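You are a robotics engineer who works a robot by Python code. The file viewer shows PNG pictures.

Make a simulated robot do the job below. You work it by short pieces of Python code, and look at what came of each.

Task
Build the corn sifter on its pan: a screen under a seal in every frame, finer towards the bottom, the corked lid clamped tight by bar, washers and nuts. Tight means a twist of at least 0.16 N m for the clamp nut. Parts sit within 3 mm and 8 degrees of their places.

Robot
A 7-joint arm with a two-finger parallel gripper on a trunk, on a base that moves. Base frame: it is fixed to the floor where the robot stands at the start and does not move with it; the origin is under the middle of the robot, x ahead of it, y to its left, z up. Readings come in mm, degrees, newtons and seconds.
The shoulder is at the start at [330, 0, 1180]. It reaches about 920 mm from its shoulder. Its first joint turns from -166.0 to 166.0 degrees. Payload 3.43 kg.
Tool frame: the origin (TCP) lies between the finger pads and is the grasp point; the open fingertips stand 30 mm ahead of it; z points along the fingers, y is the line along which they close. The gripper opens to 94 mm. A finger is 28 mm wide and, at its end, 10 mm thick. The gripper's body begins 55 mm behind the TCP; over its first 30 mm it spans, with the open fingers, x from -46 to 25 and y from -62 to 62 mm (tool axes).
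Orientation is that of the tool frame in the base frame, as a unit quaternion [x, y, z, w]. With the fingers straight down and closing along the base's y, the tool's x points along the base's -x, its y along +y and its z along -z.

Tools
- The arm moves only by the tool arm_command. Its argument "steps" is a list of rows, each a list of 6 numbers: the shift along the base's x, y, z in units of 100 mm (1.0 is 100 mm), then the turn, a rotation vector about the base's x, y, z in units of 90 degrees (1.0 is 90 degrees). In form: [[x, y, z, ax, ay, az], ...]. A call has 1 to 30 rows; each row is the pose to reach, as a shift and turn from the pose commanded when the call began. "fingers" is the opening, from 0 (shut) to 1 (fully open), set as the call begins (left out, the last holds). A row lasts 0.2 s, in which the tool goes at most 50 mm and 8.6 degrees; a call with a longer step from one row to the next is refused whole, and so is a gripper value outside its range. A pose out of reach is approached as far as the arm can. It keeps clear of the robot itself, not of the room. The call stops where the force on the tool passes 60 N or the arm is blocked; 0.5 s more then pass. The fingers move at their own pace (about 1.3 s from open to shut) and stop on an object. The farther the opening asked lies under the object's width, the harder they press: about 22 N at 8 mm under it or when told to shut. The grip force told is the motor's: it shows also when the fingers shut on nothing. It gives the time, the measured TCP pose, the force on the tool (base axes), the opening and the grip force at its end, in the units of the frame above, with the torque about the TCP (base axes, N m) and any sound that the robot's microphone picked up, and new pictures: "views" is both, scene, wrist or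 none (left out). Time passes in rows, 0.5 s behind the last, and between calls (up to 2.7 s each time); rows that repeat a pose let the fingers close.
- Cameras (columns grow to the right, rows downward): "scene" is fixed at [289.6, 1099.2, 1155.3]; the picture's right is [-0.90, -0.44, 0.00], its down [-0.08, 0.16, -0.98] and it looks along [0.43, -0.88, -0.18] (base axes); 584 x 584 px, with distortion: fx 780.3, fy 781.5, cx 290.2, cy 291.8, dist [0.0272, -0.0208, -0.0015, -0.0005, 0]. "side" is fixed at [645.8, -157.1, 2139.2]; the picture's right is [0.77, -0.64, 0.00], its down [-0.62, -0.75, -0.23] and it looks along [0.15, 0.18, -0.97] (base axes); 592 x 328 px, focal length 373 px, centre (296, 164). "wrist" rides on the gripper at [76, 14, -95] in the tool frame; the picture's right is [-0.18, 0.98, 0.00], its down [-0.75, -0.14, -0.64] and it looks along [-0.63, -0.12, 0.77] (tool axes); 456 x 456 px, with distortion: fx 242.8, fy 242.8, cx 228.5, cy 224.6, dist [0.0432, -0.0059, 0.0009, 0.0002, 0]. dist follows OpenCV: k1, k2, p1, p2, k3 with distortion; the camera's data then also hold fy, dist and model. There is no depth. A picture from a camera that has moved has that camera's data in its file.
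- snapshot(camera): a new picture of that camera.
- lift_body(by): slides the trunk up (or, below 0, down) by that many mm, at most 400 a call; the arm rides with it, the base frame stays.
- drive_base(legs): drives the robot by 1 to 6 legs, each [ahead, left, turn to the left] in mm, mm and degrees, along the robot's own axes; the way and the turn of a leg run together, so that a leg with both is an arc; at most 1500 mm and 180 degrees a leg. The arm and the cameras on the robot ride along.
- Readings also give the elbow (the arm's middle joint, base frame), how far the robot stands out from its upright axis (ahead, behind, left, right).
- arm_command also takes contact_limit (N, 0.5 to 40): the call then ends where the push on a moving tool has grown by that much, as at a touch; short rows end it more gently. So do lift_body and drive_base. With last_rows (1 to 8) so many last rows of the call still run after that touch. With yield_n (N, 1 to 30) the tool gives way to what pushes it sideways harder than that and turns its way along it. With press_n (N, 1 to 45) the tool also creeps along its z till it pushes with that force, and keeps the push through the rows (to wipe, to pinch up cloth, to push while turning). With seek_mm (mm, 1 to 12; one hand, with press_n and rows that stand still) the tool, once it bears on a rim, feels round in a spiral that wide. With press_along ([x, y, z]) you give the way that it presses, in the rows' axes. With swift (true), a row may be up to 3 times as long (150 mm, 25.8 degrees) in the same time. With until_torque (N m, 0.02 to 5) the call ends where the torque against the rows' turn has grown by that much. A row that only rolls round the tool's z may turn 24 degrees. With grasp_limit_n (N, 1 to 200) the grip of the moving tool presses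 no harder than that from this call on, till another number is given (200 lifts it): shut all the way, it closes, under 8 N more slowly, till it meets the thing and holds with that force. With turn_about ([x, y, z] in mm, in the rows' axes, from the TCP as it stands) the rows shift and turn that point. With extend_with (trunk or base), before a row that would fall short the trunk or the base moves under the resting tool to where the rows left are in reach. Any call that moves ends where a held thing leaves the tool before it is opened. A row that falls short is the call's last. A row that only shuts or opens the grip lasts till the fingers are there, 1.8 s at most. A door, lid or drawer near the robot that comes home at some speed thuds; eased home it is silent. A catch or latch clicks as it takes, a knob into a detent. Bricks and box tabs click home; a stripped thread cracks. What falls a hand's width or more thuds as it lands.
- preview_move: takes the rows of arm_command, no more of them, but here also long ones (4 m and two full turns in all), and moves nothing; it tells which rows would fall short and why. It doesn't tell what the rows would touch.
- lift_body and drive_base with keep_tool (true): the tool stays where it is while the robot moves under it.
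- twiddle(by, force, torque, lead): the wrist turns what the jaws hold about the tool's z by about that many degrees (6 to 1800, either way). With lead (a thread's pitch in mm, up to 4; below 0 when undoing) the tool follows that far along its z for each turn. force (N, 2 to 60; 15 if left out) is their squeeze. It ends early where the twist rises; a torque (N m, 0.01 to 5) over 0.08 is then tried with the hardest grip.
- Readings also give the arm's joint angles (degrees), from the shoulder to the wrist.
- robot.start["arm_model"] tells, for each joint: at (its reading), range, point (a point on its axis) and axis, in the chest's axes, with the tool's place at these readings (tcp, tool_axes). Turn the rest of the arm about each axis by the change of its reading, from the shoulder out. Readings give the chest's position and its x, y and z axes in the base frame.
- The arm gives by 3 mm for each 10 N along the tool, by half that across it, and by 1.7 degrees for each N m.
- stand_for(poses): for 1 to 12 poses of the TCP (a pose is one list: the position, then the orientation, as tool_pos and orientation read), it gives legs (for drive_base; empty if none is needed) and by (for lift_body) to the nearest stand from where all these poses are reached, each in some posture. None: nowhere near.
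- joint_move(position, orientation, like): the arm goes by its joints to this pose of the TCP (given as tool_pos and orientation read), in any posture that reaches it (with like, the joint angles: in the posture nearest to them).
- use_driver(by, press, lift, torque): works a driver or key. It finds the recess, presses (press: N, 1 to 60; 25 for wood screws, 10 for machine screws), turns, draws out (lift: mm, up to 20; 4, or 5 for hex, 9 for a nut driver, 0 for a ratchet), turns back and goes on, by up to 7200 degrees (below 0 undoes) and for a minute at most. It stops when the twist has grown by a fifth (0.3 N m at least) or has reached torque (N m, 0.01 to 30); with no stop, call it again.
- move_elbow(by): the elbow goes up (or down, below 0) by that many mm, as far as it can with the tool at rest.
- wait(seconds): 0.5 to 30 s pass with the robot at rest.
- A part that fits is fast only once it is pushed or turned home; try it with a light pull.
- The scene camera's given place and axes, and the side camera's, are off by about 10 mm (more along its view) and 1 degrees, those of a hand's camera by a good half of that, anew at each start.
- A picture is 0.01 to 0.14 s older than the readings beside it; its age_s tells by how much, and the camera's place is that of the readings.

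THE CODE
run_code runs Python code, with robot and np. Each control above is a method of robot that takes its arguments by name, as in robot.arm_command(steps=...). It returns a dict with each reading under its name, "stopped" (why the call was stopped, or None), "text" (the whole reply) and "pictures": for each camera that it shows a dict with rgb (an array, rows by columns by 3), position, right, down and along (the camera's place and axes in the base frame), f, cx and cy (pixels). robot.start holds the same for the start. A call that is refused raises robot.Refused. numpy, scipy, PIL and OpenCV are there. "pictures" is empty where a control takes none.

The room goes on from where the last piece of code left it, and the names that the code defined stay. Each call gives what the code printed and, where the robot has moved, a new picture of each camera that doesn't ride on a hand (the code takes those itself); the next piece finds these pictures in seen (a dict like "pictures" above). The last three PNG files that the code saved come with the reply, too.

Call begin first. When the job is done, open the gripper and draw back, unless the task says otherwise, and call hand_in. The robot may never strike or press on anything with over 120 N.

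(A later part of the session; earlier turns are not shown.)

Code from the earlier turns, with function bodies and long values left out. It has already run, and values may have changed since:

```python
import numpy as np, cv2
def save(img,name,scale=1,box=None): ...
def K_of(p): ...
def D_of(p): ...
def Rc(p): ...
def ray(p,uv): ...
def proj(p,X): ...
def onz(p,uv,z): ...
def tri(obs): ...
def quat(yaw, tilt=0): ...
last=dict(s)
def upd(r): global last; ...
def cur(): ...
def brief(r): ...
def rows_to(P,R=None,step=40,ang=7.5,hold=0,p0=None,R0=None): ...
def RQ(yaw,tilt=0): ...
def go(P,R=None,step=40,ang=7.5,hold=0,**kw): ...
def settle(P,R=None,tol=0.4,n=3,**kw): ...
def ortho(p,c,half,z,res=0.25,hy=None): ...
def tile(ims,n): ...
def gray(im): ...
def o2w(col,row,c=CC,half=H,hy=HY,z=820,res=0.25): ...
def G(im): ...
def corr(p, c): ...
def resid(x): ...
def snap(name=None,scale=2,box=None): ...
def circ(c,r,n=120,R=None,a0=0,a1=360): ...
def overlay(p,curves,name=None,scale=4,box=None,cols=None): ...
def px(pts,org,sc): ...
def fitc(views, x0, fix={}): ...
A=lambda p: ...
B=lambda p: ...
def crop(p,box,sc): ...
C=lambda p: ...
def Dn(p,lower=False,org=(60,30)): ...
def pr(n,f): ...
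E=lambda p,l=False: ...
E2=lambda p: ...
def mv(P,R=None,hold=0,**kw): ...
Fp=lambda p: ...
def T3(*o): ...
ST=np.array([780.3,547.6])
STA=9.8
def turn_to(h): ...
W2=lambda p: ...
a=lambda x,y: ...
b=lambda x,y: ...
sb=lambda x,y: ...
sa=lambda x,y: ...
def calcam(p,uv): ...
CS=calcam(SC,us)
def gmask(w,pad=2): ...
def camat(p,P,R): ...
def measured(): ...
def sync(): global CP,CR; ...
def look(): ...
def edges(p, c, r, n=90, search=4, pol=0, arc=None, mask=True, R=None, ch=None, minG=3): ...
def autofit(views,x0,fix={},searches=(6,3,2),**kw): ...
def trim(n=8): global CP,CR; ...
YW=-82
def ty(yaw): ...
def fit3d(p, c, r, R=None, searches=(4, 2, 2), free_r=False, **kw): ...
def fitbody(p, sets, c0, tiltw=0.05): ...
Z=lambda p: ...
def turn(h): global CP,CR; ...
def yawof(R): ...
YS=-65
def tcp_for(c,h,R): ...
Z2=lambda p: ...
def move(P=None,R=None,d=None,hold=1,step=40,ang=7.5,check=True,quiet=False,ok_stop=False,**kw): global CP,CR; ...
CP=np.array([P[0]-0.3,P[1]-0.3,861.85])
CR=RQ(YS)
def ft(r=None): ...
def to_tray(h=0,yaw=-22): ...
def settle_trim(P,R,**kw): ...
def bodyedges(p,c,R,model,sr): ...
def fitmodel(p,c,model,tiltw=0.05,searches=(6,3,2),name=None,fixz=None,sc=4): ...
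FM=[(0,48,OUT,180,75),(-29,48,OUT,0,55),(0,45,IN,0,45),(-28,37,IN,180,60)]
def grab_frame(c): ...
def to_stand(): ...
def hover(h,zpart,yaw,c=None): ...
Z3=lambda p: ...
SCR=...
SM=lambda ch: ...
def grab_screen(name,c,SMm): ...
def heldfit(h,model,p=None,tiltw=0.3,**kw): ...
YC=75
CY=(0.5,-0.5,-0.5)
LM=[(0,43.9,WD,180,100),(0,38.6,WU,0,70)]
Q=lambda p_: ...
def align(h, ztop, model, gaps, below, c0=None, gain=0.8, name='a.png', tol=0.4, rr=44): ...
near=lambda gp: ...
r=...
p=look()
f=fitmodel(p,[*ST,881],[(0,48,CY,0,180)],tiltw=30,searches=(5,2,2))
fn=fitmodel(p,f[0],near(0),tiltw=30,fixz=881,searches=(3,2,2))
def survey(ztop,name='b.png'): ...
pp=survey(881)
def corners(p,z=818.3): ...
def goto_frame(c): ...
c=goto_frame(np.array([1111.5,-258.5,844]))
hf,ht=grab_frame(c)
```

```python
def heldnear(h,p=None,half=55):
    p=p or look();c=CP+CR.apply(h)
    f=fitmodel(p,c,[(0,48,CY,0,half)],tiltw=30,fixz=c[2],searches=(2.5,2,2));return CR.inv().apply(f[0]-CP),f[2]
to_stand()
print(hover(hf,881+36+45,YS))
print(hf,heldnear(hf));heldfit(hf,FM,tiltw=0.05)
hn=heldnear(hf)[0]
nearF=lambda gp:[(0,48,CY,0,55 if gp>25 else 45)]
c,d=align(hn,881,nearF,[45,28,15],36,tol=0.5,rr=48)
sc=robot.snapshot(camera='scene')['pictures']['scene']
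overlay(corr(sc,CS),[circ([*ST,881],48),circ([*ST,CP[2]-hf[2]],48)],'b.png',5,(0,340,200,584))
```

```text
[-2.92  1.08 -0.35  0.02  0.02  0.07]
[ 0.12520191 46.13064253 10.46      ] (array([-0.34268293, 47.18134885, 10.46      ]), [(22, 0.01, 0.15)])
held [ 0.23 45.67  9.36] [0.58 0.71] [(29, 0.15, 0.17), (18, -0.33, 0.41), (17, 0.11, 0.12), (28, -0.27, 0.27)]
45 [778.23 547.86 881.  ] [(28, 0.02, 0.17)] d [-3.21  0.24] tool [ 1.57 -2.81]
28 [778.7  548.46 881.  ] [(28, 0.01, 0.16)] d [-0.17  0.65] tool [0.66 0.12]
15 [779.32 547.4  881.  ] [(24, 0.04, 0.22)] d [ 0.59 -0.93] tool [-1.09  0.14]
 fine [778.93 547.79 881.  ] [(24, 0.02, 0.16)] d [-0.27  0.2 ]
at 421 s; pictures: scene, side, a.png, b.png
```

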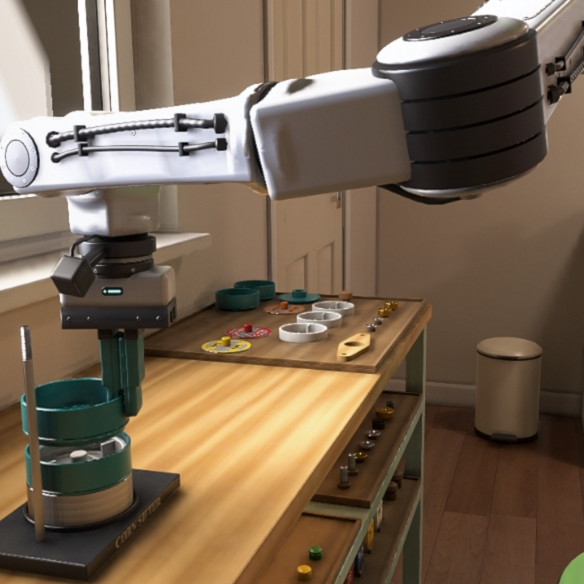

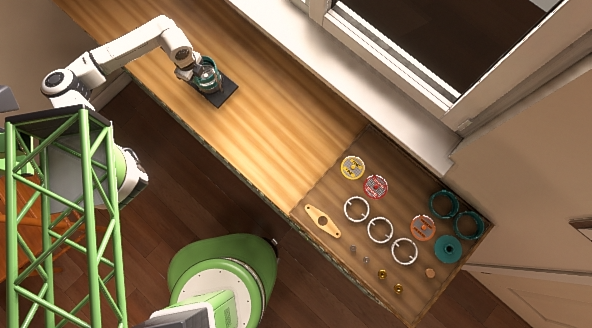

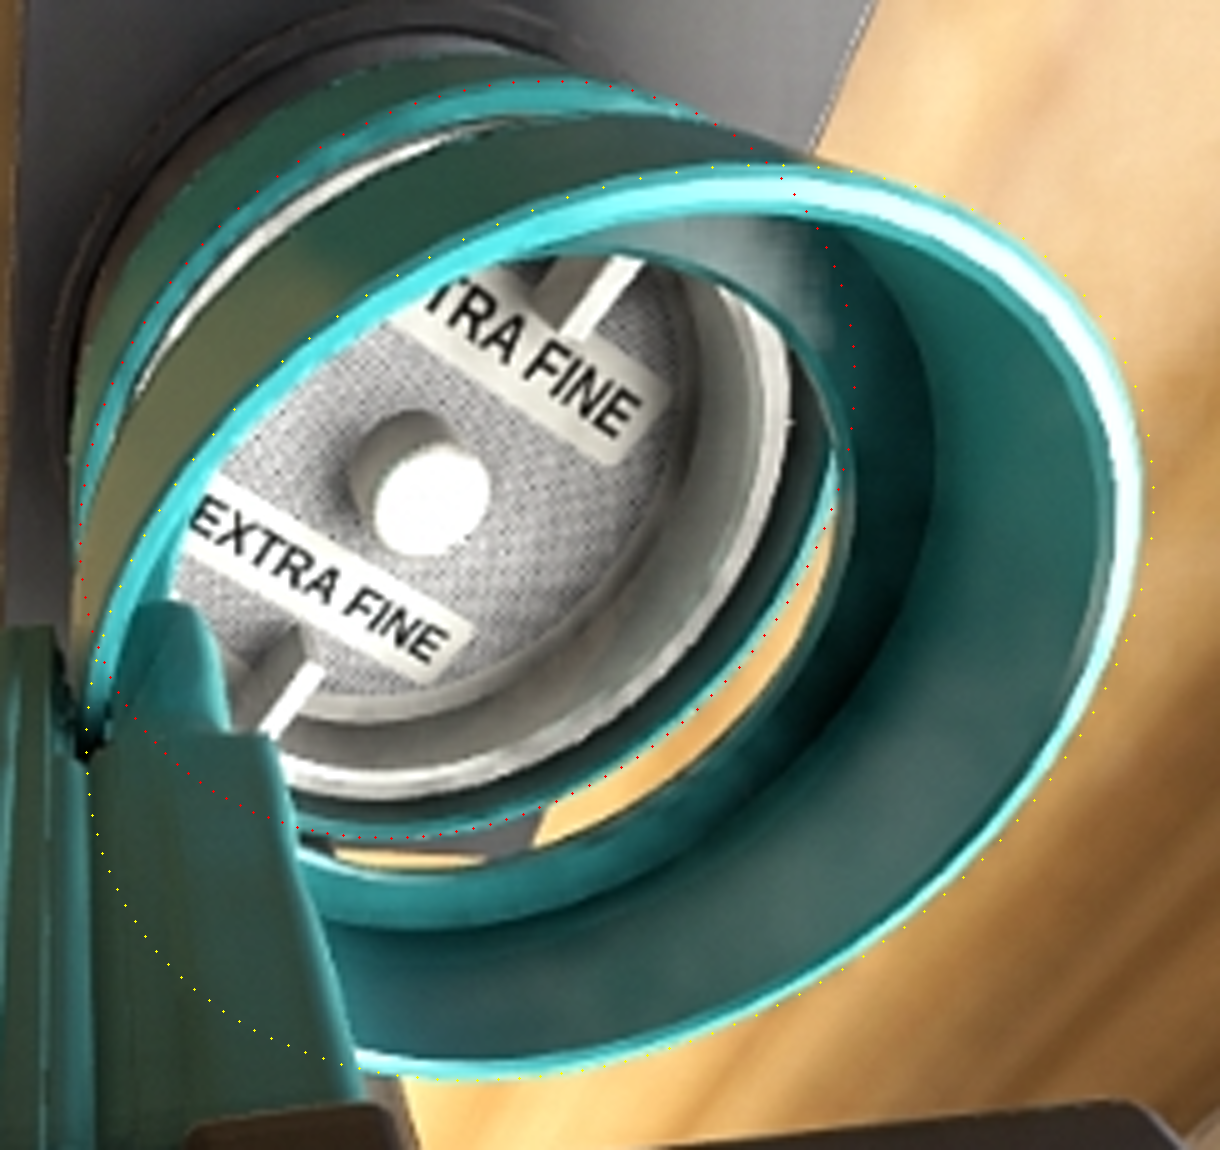

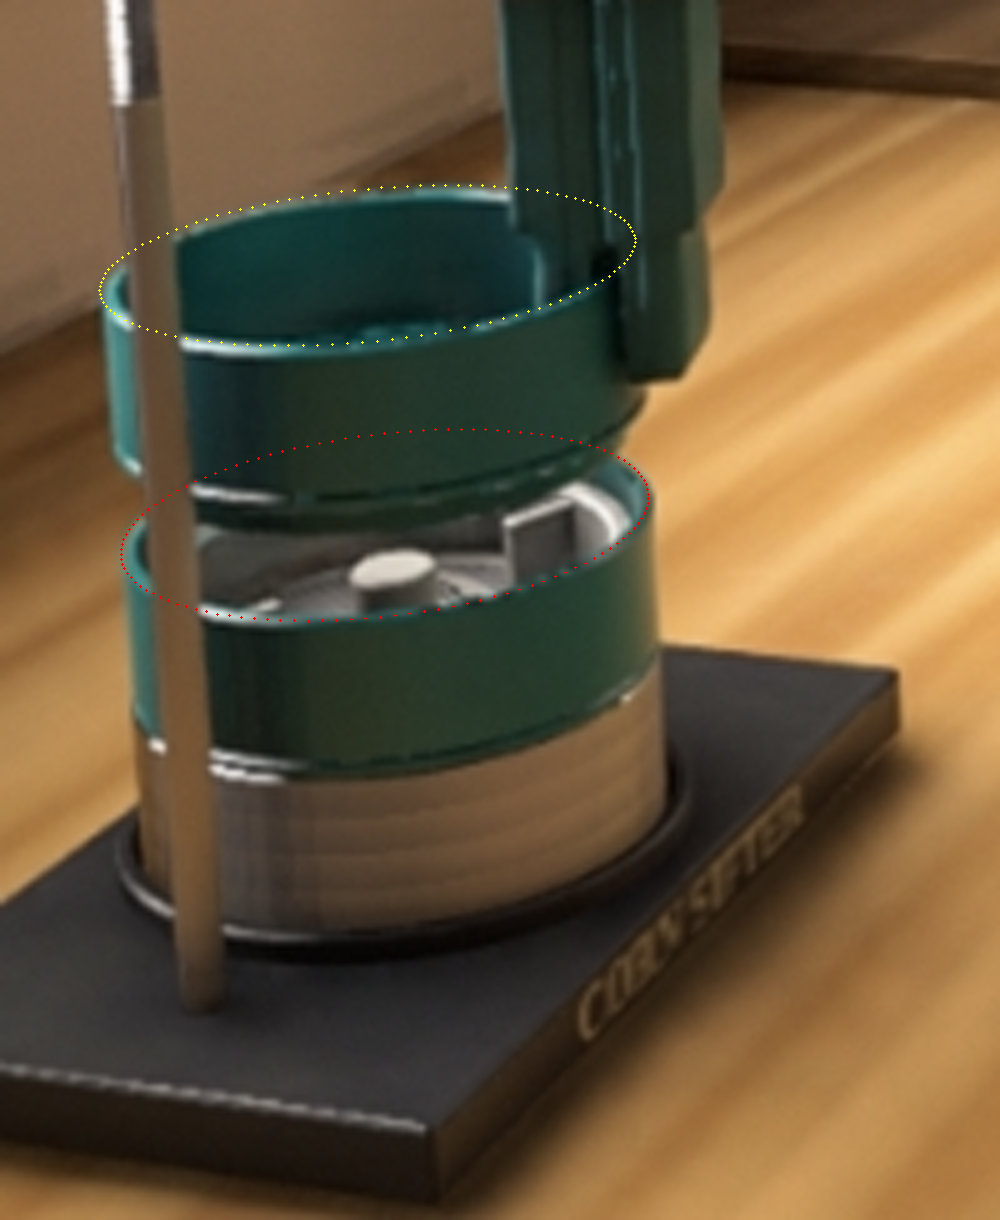

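```python
move(d=CR.apply([0,0.3,0])+[0,0,-10],hold=1,step=5,contact_limit=3);ft()
r=move(d=(0,0,-16),hold=1,step=1.2,contact_limit=2.5,ok_stop=True,check=False);ft();print('frame top',CP[2]-hf[2])
r=move(d=(0,0,-1.5),hold=4);ft()
sc=robot.snapshot(camera='scene')['pictures']['scene']
overlay(corr(sc,CS),[circ([*ST,911],48)],'b.png',5,(0,340,200,584))
```

```text
cmd [736.6 528.1 932.5] pos [738.5, 529.7, 931.6] F [0.1, 0.2, -1.7] T [0.0, 0.03, -0.02] w 4.4 None []
cmd [736.6 528.1 922.2] pos [739.4, 528.4, 922.6] F [1.3, 0.3, -0.9] T [-0.02, 0.04, -0.02] w 4.4 stopped in row 12: the force on the tool [('stopped in row 12', "the force on the tool changed by as much as was asked; the commanded pose now lies on the row's line, as far along as the tool got")]
frame top 911.724828803053
cmd [736.6 528.1 920.7] pos [737.2, 530.0, 922.8] F [-1.1, -1.8, 2.9] T [0.02, -0.02, -0.01] w 4.3 None [('mean force', [-0.93, -0.89, 3.27])]
at 425 s; pictures: scene, side, b.png
```

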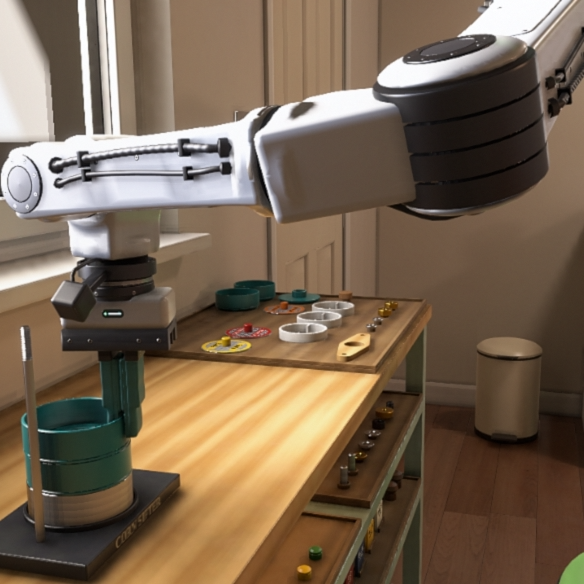

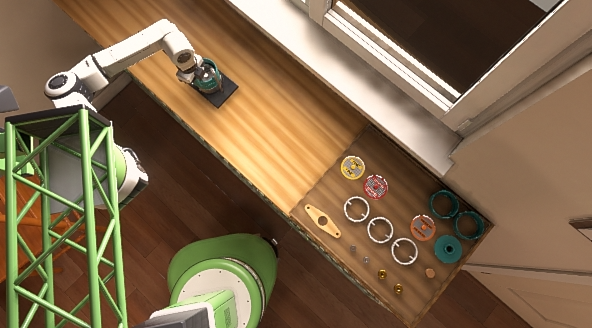

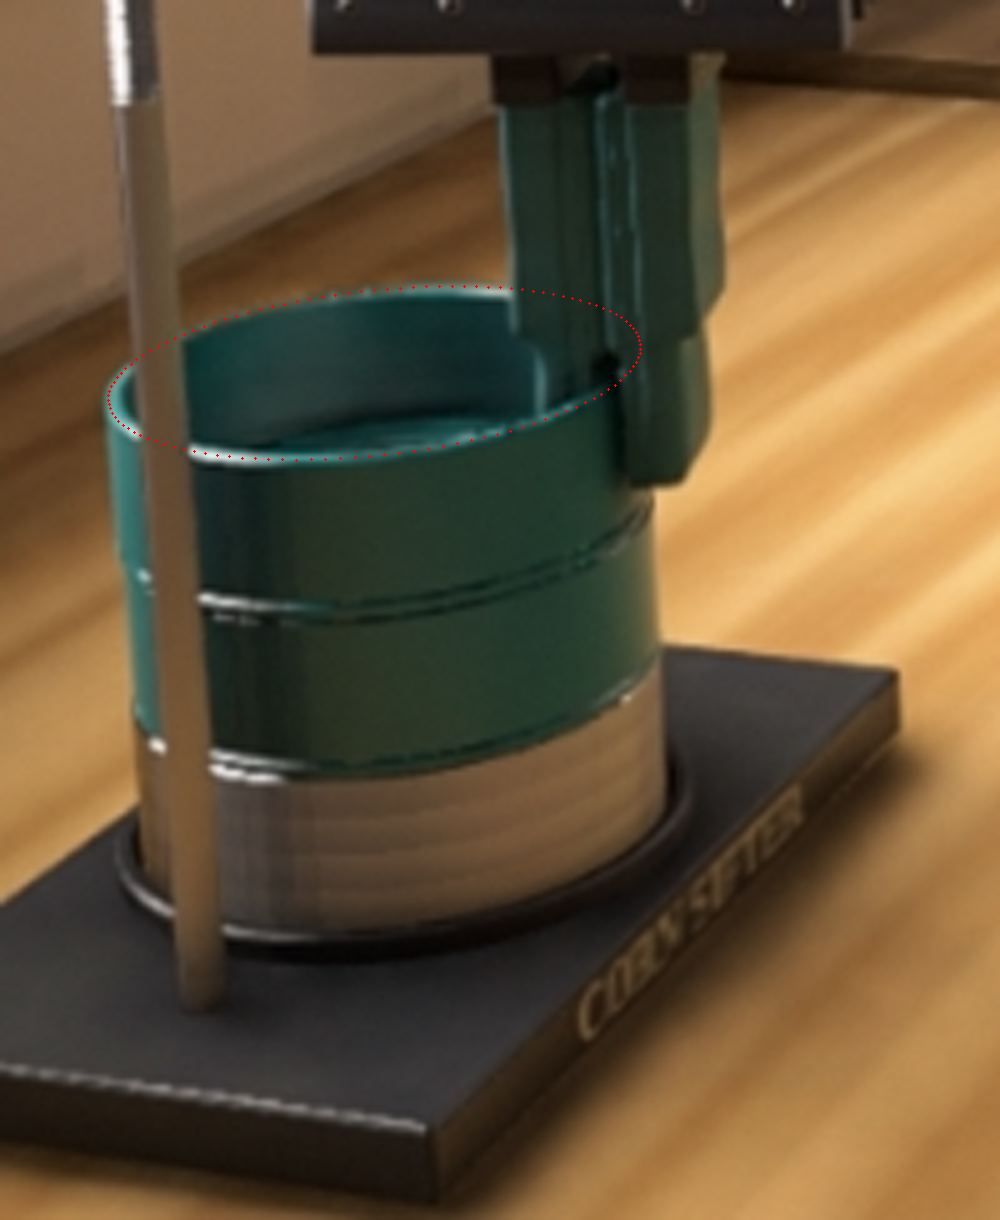

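```python
def release_frame(ztop):
    move(d=(0,0,1.3),hold=2)
    move(fingers=0.17,hold=5);ft()
    move(d=(0,0,32),step=10,hold=2,contact_limit=3)
    p1=look();f=fitmodel(p1,[*ST,ztop],[(0,48,CY,0,180)],tiltw=0.1,searches=(6,3,2),name='c.png');print('frame',f)
release_frame(911.3)
to_tray(6,yaw=40)
def goto_screen(name,model):
    c=SCR[name][0]
    move([c[0],c[1],930],RQ(8),fingers=0.38,hold=0)
    print(settle_trim([c[0],c[1],880],RQ(8)))
    p=look()
    print(autofit([p],[*c,811,model[0][1]],{2:811},ch=model[0][2]))
    f=fitmodel(p,[*c,811],model,tiltw=30,name='b.png',sc=5);print(f)
    if np.linalg.norm(f[0]-[*c,811])>5: raise Exception('far')
    return f[0][:2]
SMy=[(0,36.75,(.5,.5,-1),0,180)]
c=goto_screen('yellow',SMy)
hs,ht=grab_screen('yellow',c,SMy)
```

```text
cmd [736.6 528.1 922. ] pos [737.3, 530.3, 922.4] F [-0.1, -0.7, 0.0] T [0.01, -0.05, -0.01] w 16.3 None [('mean force', [-0.25, -0.04, 0.24])]
frame (array([777.74, 548.57, 912.33]), array([-0.31,  0.88]), [(67, 0.01, 0.07)])
off by [-1.8  1.  -3.7]
[-1.2   0.07 -2.57  0.1  -0.14  0.26]
(array([974.67212848, -58.66621249, 811.        ,  36.56775795]), np.float64(0.09282830095786156), 66)
(array([975.04, -58.66, 810.1 ]), array([-0.,  0.]), [(61, -0.01, 0.07)])
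down (array([975.33, -58.45, 809.71]), array([-0.,  0.]), [(54, -0.01, 0.06)])
cmd [975.3 -58.4 844.5] pos [976.7, -59.8, 845.7] F [-0.8, -1.5, 1.5] T [-0.01, 0.0, 0.01] w 14.7 None [('mean force', [-0.11, -0.08, 0.57])]
cmd [975.3 -58.4 924.5] pos [978.1, -58.0, 926.5] F [0.1, 0.1, 0.0] T [-0.02, 0.03, 0.03] w 14.7 None [('mean force', [-0.36, -0.12, 0.47])]
held (array([975.28, -58.24, 889.46]), array([-0.31,  0.2 ]), [(50, 0.0, 0.07)]) [ 0.    0.   34.79] [2.000e-02 2.100e-01 3.504e+01]
at 449 s; pictures: scene, side, c.png, b.png, a.png
```

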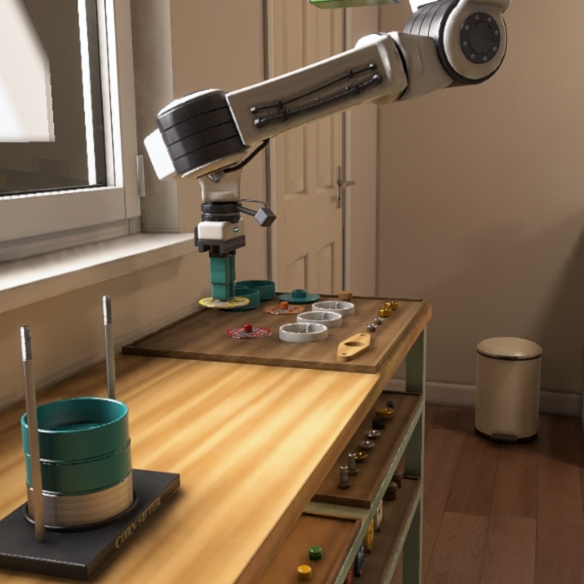

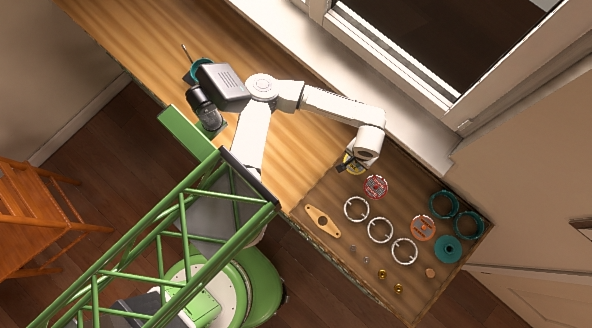

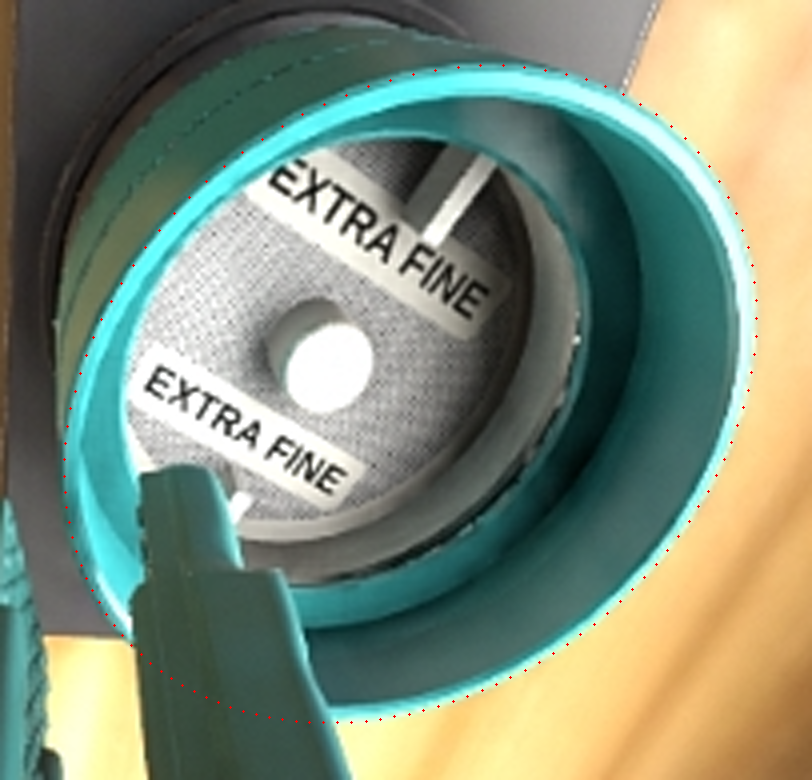

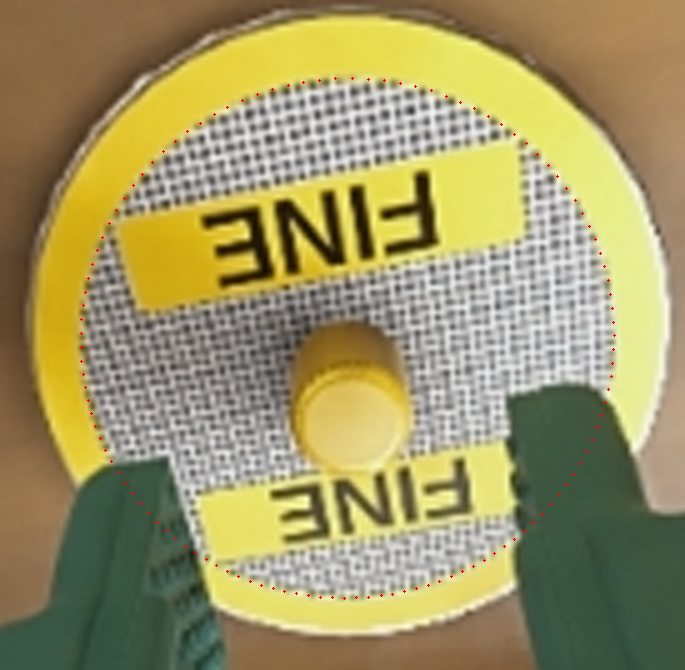

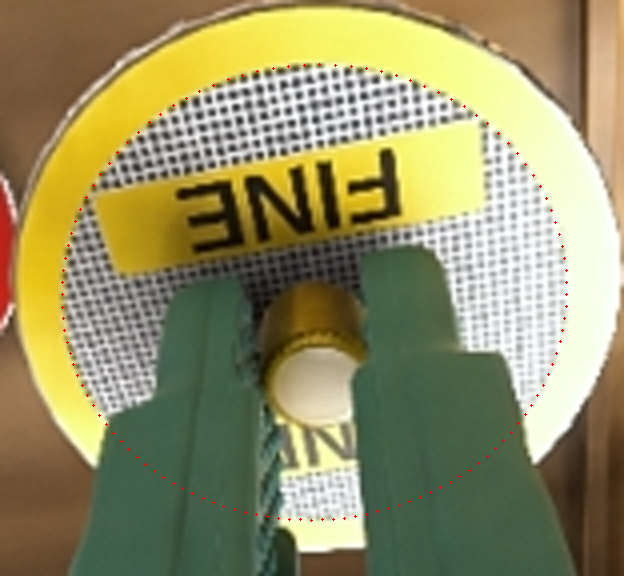

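```python
def insert(h,below,ztop,depth,lim=1.5):
    r=move([CP[0],CP[1],ztop-5+below+h[2]],hold=2,step=1,contact_limit=lim,ok_stop=True,check=False);ft()
    if r['stopped']:
        print('touched at depth',ztop-(CP[2]-h[2]-below))
    else:
        r=move([CP[0],CP[1],ztop-depth-5+below+h[2]],hold=1,step=1.5,contact_limit=2.5,ok_stop=True,check=False);ft();print('depth',ztop-(CP[2]-h[2]-below))
    p=look();save(p['rgb'],'b.png',4,(100,40,360,280))
    return ztop-(CP[2]-h[2]-below)
to_stand()
Z2T=911.3
print(hover(hs,Z2T+3+50,YC))
hs=heldfit(hs,SMy,tiltw=30)
c,d=align(hs,Z2T,near,[50,25,12,5],3,tol=0.45)
dep=insert(hs,3,Z2T,26.5)
```

```text
[ 0.34 -0.51  0.43 -0.23  0.11  0.05]
held [-0.87  0.75 37.35] [-0.  0.] [(34, -0.01, 0.1)]
50 [778.51 549.43 911.3 ] [(32, 0.03, 0.15)] d [-1.5   0.83] tool [-0.41  1.66]
25 [778.24 549.48 911.3 ] [(25, -0.01, 0.15)] d [-0.57  0.22] tool [-0.06  0.61]
12 [777.67 548.43 911.3 ] [(25, 0.02, 0.13)] d [-0.68 -1.01] tool [1.15 0.4 ]
5 [778.36 547.95 911.3 ] [(27, 0.02, 0.14)] d [ 0.55 -0.68] tool [ 0.51 -0.71]
 fine [778.27 548.18 911.3 ] [(26, 0.03, 0.19)] d [0.02 0.09]
cmd [778.8 547.1 946.6] pos [779.1, 547.7, 945.4] F [0.6, 0.1, -0.5] T [-0.01, 0.0, -0.04] w 14.7 None [('mean force', [0.07, 0.26, -0.07])]
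cmd [778.8 547.1 923.9] pos [778.9, 546.9, 922.6] F [-0.1, -1.4, 1.4] T [0.0, -0.02, -0.01] w 14.7 stopped in row 17: the force on the tool [('stopped in row 17', "the force on the tool changed by as much as was asked; the commanded pose now lies on the row's line, as far along as the tool got")]
depth 27.75793877331614
at 473 s; pictures: scene, side, a.png, b.png
```

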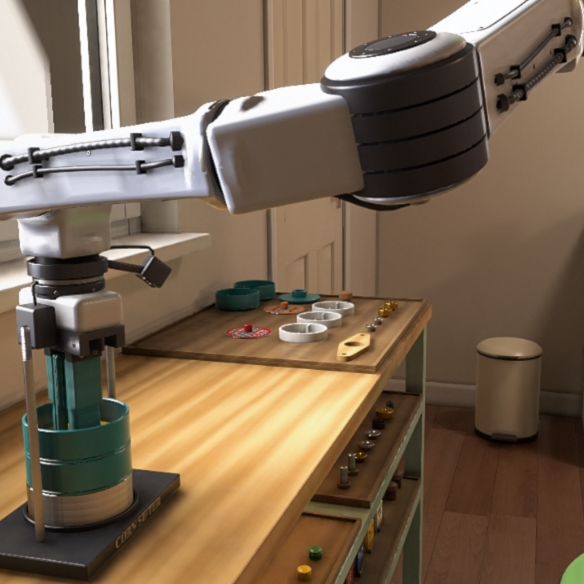

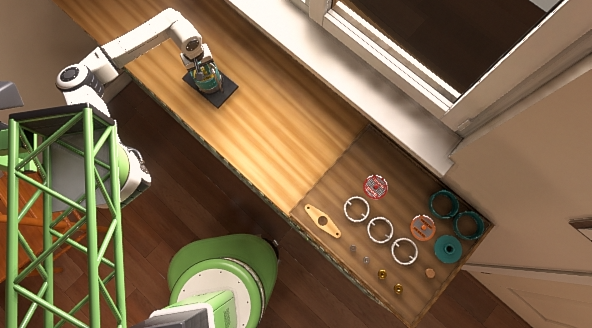

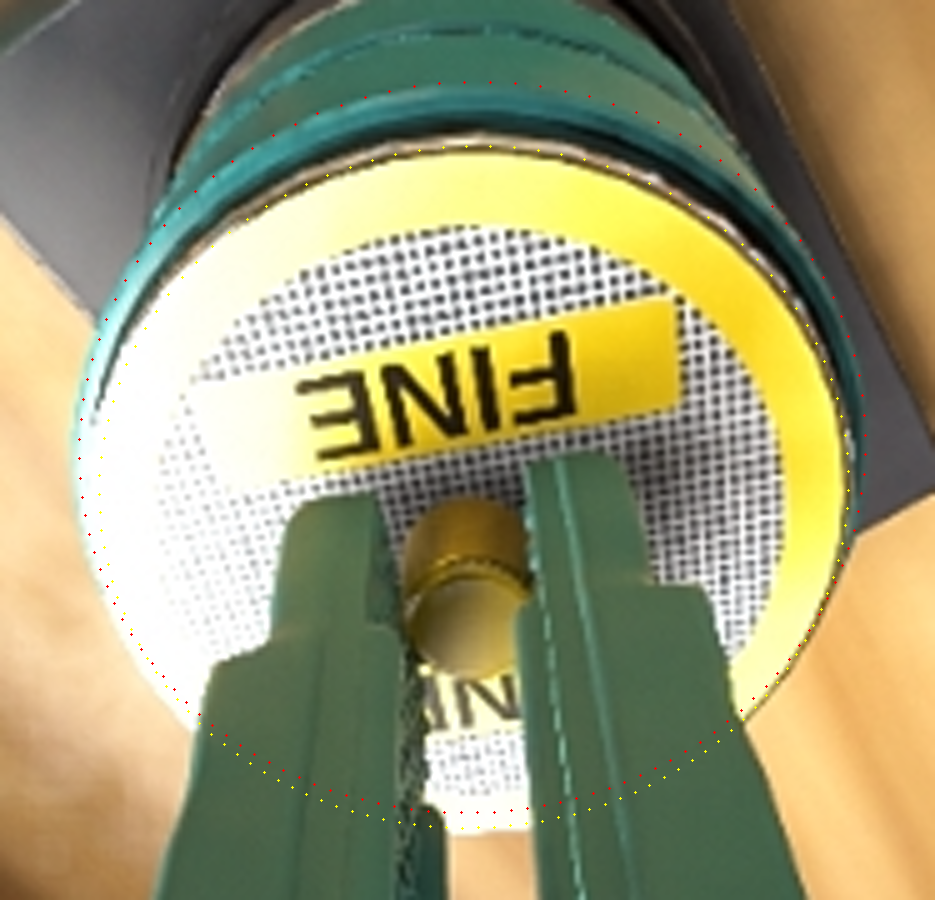

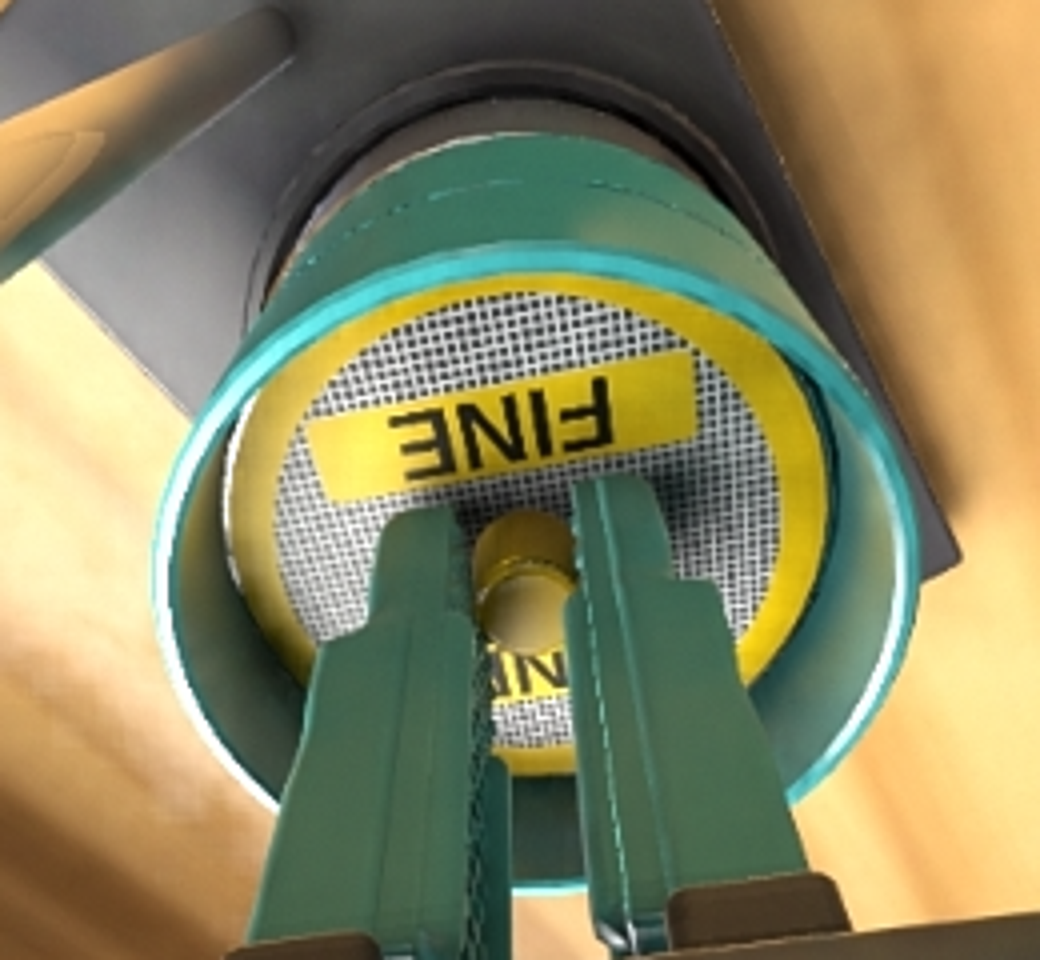

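```python
def release_screen(ztop,model):
    move(d=(0,0,-0.7),hold=3);ft()
    move(d=(0,0,0.7),hold=1)
    move(fingers=0.3,hold=5)
    move(d=(0,0,40),step=10,hold=2,contact_limit=3)
    p=look()
    f=fitmodel(p,[*ST,ztop],[(0,48,CY,0,180)],tiltw=0.1,searches=(6,3,2));print('frame',f)
    g=fitmodel(p,[*f[0][:2],ztop-23.5],model,tiltw=0.1,searches=(4,2,2));print('screen',g,'rel',(g[0]-f[0]).round(1))
    overlay(p,[circ(f[0],48),circ(g[0],36.75)],'c.png',4)
release_screen(Z2T,SMy)
def grab_seal(c):
    move([c[0],c[1],930],RQ(YW),fingers=0.42,hold=0)
    print(settle_trim([c[0],c[1],875],RQ(YW)))
    f=fitmodel(look(),[*c,827],LM,tiltw=30,name='b.png');print(f)
    if np.linalg.norm(f[0]-[*c,827])>6: raise Exception('far')
    c=f[0]+CR.apply([-0.3,-0.4,0])
    move([c[0],c[1],862],hold=0,step=8)
    move([c[0],c[1],844],hold=2,step=4,contact_limit=3);ft()
    move(fingers=0.62,hold=6)
    move(fingers=0.68,hold=6);ft()
    if not 54<last['grip_width']<59: raise Exception('grip')
    move(d=(0,0,6),step=3,hold=0)
    move(d=(0,0,70),hold=2)
    return heldfit([-0.6,0.6,17],LM,tiltw=0.05,name='a.png')
to_tray(5,yaw=-22)
hl0=grab_seal(np.array([883.5,-180.0]))
```

```text
cmd [778.8 547.1 923.2] pos [778.0, 547.2, 924.2] F [0.8, 1.2, 0.3] T [0.02, 0.01, 0.01] w 14.7 None [('mean force', [0.11, -0.12, 1.45])]
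frame (array([777.96, 547.64, 912.53]), array([-0.66,  1.03]), [(56, -0.01, 0.08)])
screen (array([776.94, 546.93, 889.22]), array([-0.7 ,  0.42]), [(62, -0.01, 0.06)]) rel [ -1.   -0.7 -23.3]
[ 0.08 -0.48  0.65  0.09 -0.08  0.28]
(array([ 883.67, -180.2 ,  827.72]), array([-0., -0.]), [(19, -0.02, 0.11), (35, 0.01, 0.08)])
cmd [ 883.3 -180.6  844. ] pos [882.4, -180.8, 843.7] F [0.1, -0.5, 0.2] T [-0.01, 0.01, -0.02] w 39.4 None [('mean force', [-0.62, 0.21, 0.05])]
cmd [ 883.3 -180.6  844. ] pos [882.8, -180.6, 843.3] F [0.0, -0.3, 2.0] T [0.0, 0.02, 0.04] w 56.5 None [('mean force', [-0.3, 0.1, 1.11])]
held [ 0.66  1.32 16.65] [-0.51  0.84] [(20, 0.04, 0.07), (28, -0.01, 0.12)]
at 503 s; pictures: scene, side, c.png, b.png, a.png
```

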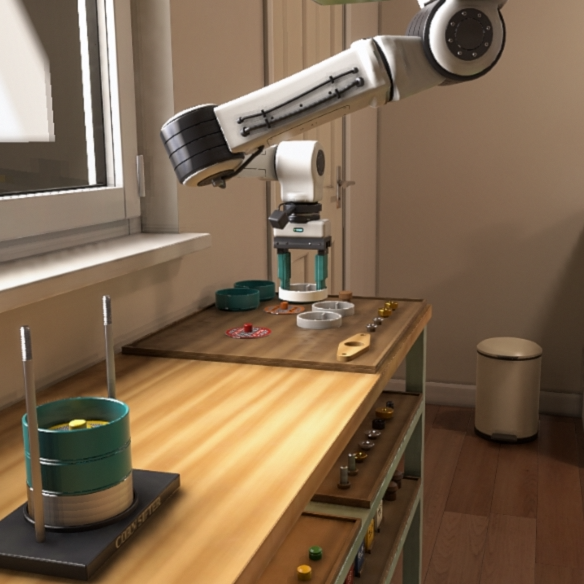

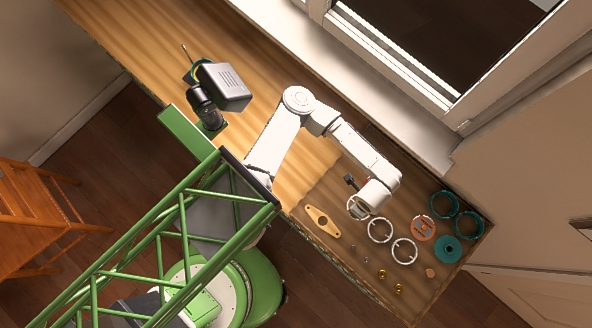

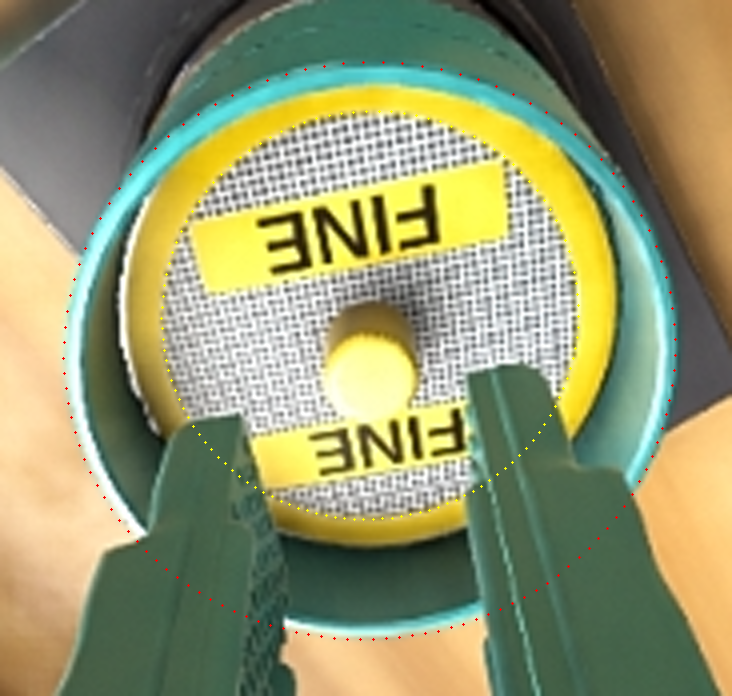

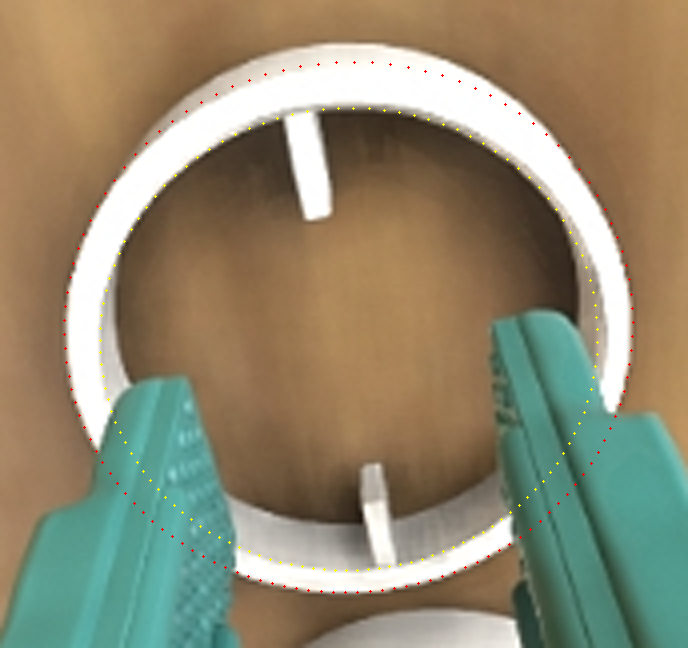

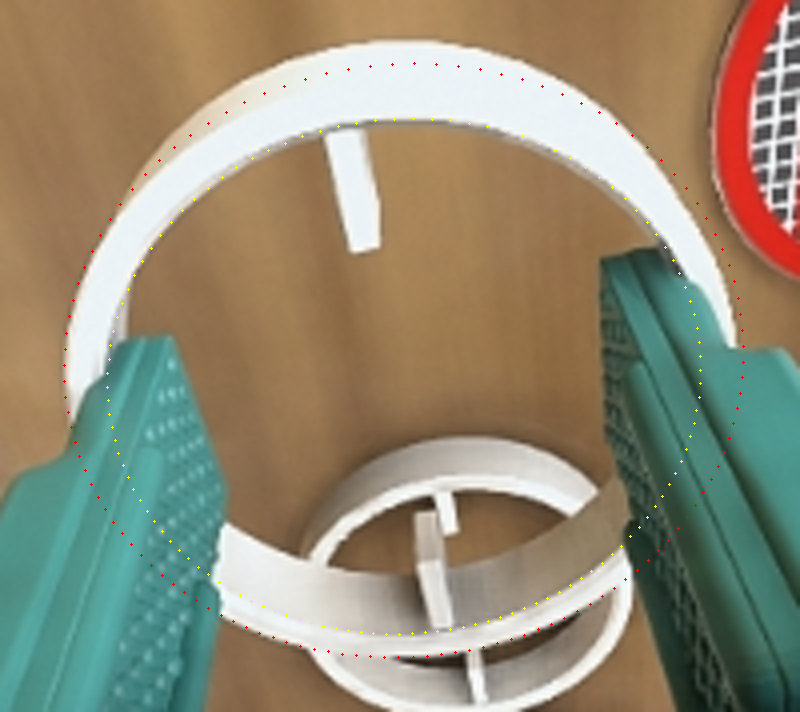

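```python
def place_seal(ztop):
    to_stand()
    print(hover(np.array([-1,0.3,18]),ztop+18+45,YC))
    hh=heldfit([0,0.6,16.7],LM,tiltw=0.05)
    h=np.array([hh[0]-1.35,0.2+0.3*(hh[1]-0.55),hh[2]+1.4]);print('h',h)
    c,d=align(h,ztop,near,[45,20,8,3],18,tol=0.45)
    return h,insert(h,18,ztop,23.3)
hl,dep=place_seal(Z2T)
```

```text
[-2.23 -0.01 -0.07 -0.24  0.17 -0.3 ]
held [ 0.12  0.5  16.46] [-0.13  0.08] [(22, -0.0, 0.12), (28, 0.02, 0.07)]
h [-1.23086326  0.18411823 17.86      ]
45 [777.7  546.68 911.3 ] [(33, 0.03, 0.14)] d [-2.77 -1.11] tool [1.79 2.39]
20 [778.25 547.02 911.3 ] [(26, -0.02, 0.18)] d [-0.    0.12] tool [-0.11  0.03]
8 [777.1  547.77 911.3 ] [(27, 0.05, 0.16)] d [-1.15  0.77] tool [-0.45  1.31]
3 [776.54 547.64 911.3 ] [(27, -0.01, 0.19)] d [-0.79  0.02] tool [0.18 0.77]
 fine [776.66 547.8  911.3 ] [(27, -0.01, 0.15)] d [-0.04  0.16]
cmd [776.6 546.4 942.2] pos [777.7, 547.2, 943.0] F [-0.4, -0.6, 0.4] T [0.01, -0.03, -0.01] w 56.5 None [('mean force', [0.19, 0.04, -0.1])]
cmd [776.6 546.4 923.5] pos [777.7, 547.4, 923.0] F [-0.1, -0.3, 0.7] T [-0.08, 0.03, 0.0] w 56.5 stopped in row 15: the force on the tool [('stopped in row 15', "the force on the tool changed by as much as was asked; the commanded pose now lies on the row's line, as far along as the tool got")]
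depth 23.644175319328724
at 537 s; pictures: scene, side, a.png, b.png
```

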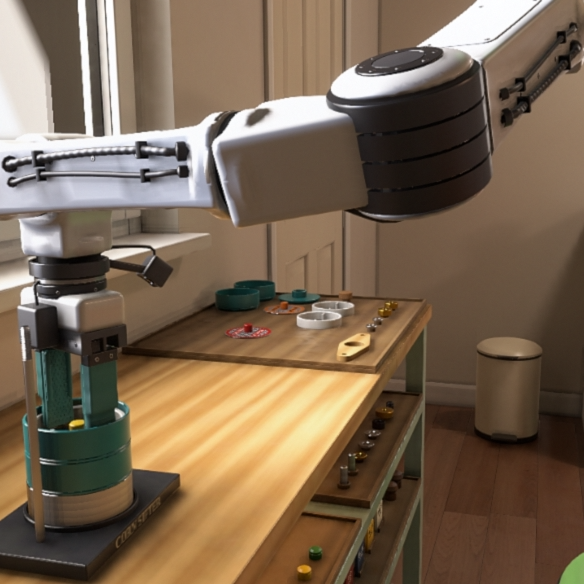

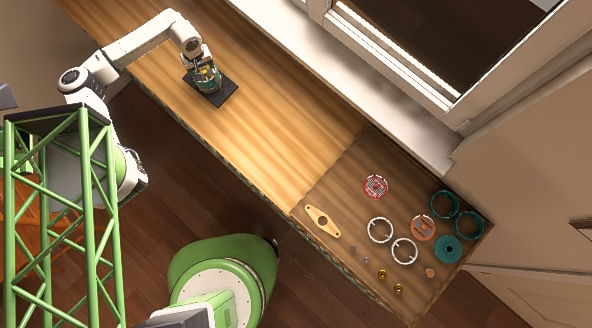

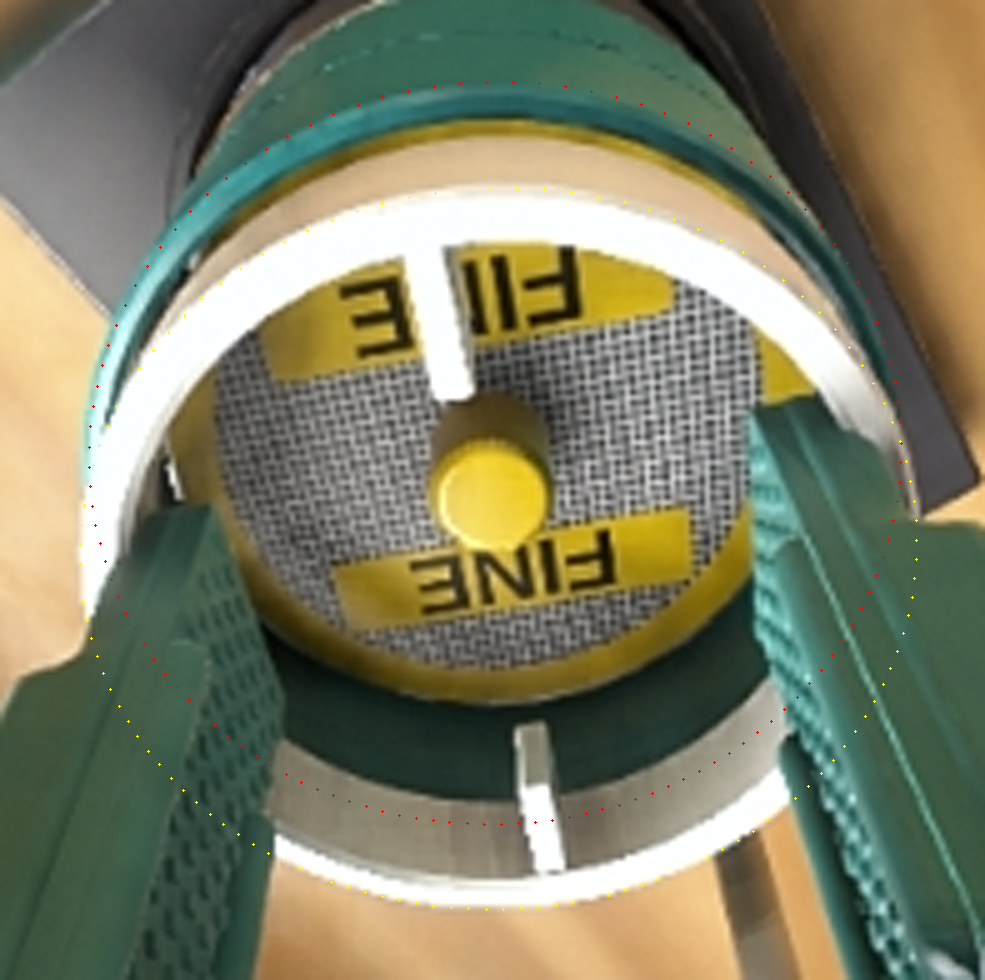

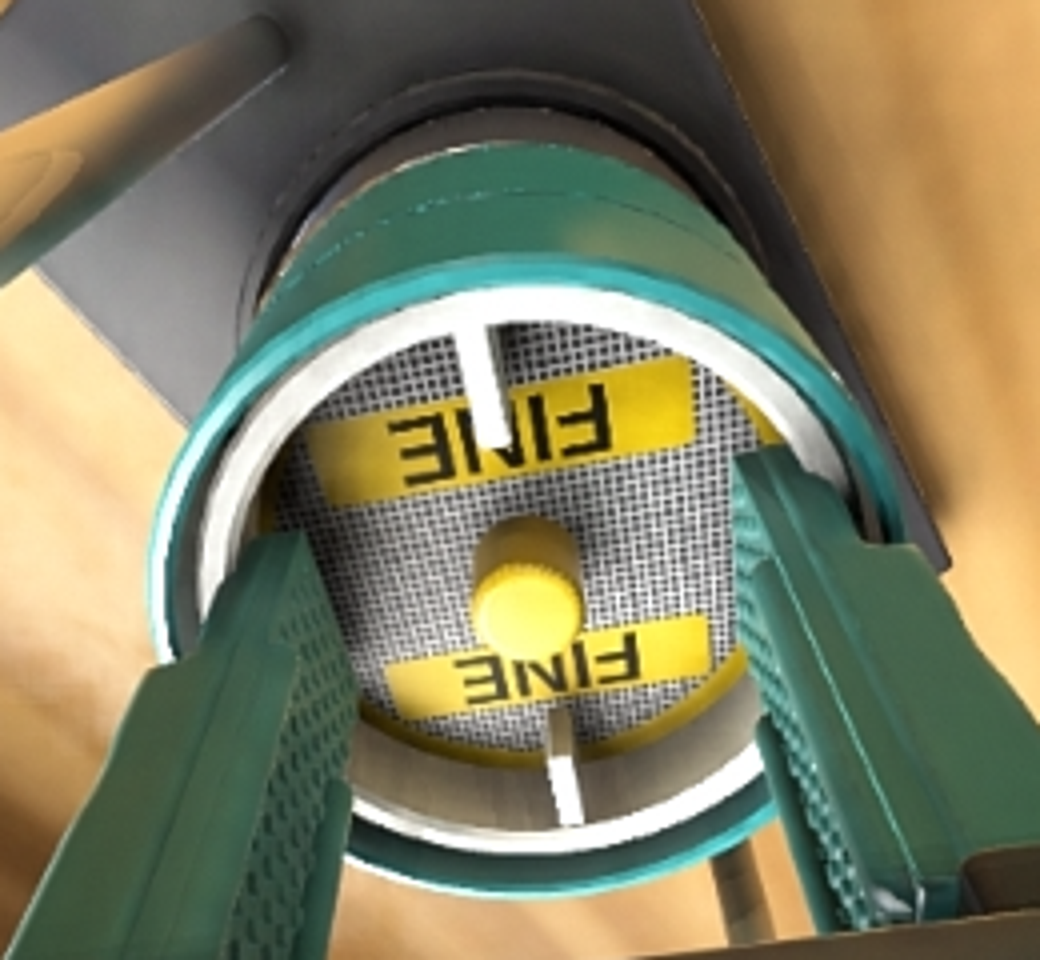

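```python
def release_seal(ztop):
    move(d=(0,0,-1.5),hold=4);ft()
    move(d=(0,0,1.5),hold=1)
    move(fingers=0.45,hold=6);ft()
    move(d=(0,0,40),step=10,hold=1,contact_limit=3)
    pp=survey(ztop,'c.png');cc=corners(pp)
    if (-1,-1) in cc and (1,1) in cc: print('plate middle',((cc[(-1,-1)]+cc[(1,1)])/2).round(2))
release_seal(Z2T)
to_tray(-8)
c=goto_frame(np.array([1127,-366.5,843.7]))
hf,ht=grab_frame(c)
```

```text
cmd [776.6 546.4 922. ] pos [777.2, 547.3, 922.9] F [0.8, 0.2, 3.9] T [-0.09, 0.01, -0.01] w 56.5 None [('mean force', [1.22, 0.29, 3.16])]
cmd [776.6 546.4 923.5] pos [775.5, 547.5, 925.2] F [-0.4, -0.4, 0.5] T [-0.05, 0.0, -0.01] w 42.3 None [('mean force', [-0.03, 0.13, 0.02])]
survey (array([777.32, 547.49, 911.3 ]), array([-0.,  0.]), [(85, -0.02, 0.09)]) [[ 768.   613.8 1010.3    3.1]
 [ 791.   479.4 1010.3    3. ]] offset from rod middle [-2.16  0.86]
(-1, -1) [735.6 443.6 818.3] [-2.2 -1.3]
(-1, 1) [851.7 464.1 818.3] [-3.1 -1. ]
(1, 1) [819.6 649.5 818.3] [-3.1 -0.8]
plate middle [777.62 546.54]
[ 1.33  0.08  0.18 -0.07 -0.13  0.03]
(array([1127.87, -364.93,  844.34]), array([0., 0.]), [(26, 0.06, 0.11), (26, 0.05, 0.06), (24, -0.11, 0.11), (24, -0.11, 0.12)])
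down (array([1128.62, -364.76,  844.22]), array([0., 0.]), [(23, 0.15, 0.17), (28, -0.02, 0.07), (24, -0.05, 0.07), (21, -0.27, 0.27)])
cmd [1083.3 -371.1  854.3] pos [1082.3, -371.7, 853.4] F [0.9, -1.0, 0.1] T [-0.03, -0.01, -0.02] w 4.5 None [('mean force', [-0.08, 0.03, 0.14])]
cmd [ 974.4 -386.6  952.3] pos [974.6, -386.4, 954.1] F [0.2, -0.5, -2.1] T [-0.03, 0.03, -0.03] w 4.5 None [('mean force', [-0.09, -0.1, -0.58])]
held (array([1020.08, -380.34,  941.84]), array([-0.02, -0.37]), [(30, -0.0, 0.09), (28, -0.03, 0.11), (18, 0.01, 0.1), (24, -0.02, 0.33)]) [ 0.   45.8  10.12] [-0.12 46.15 10.5 ]
at 570 s; pictures: scene, side, c.png, b.png, a.png
```

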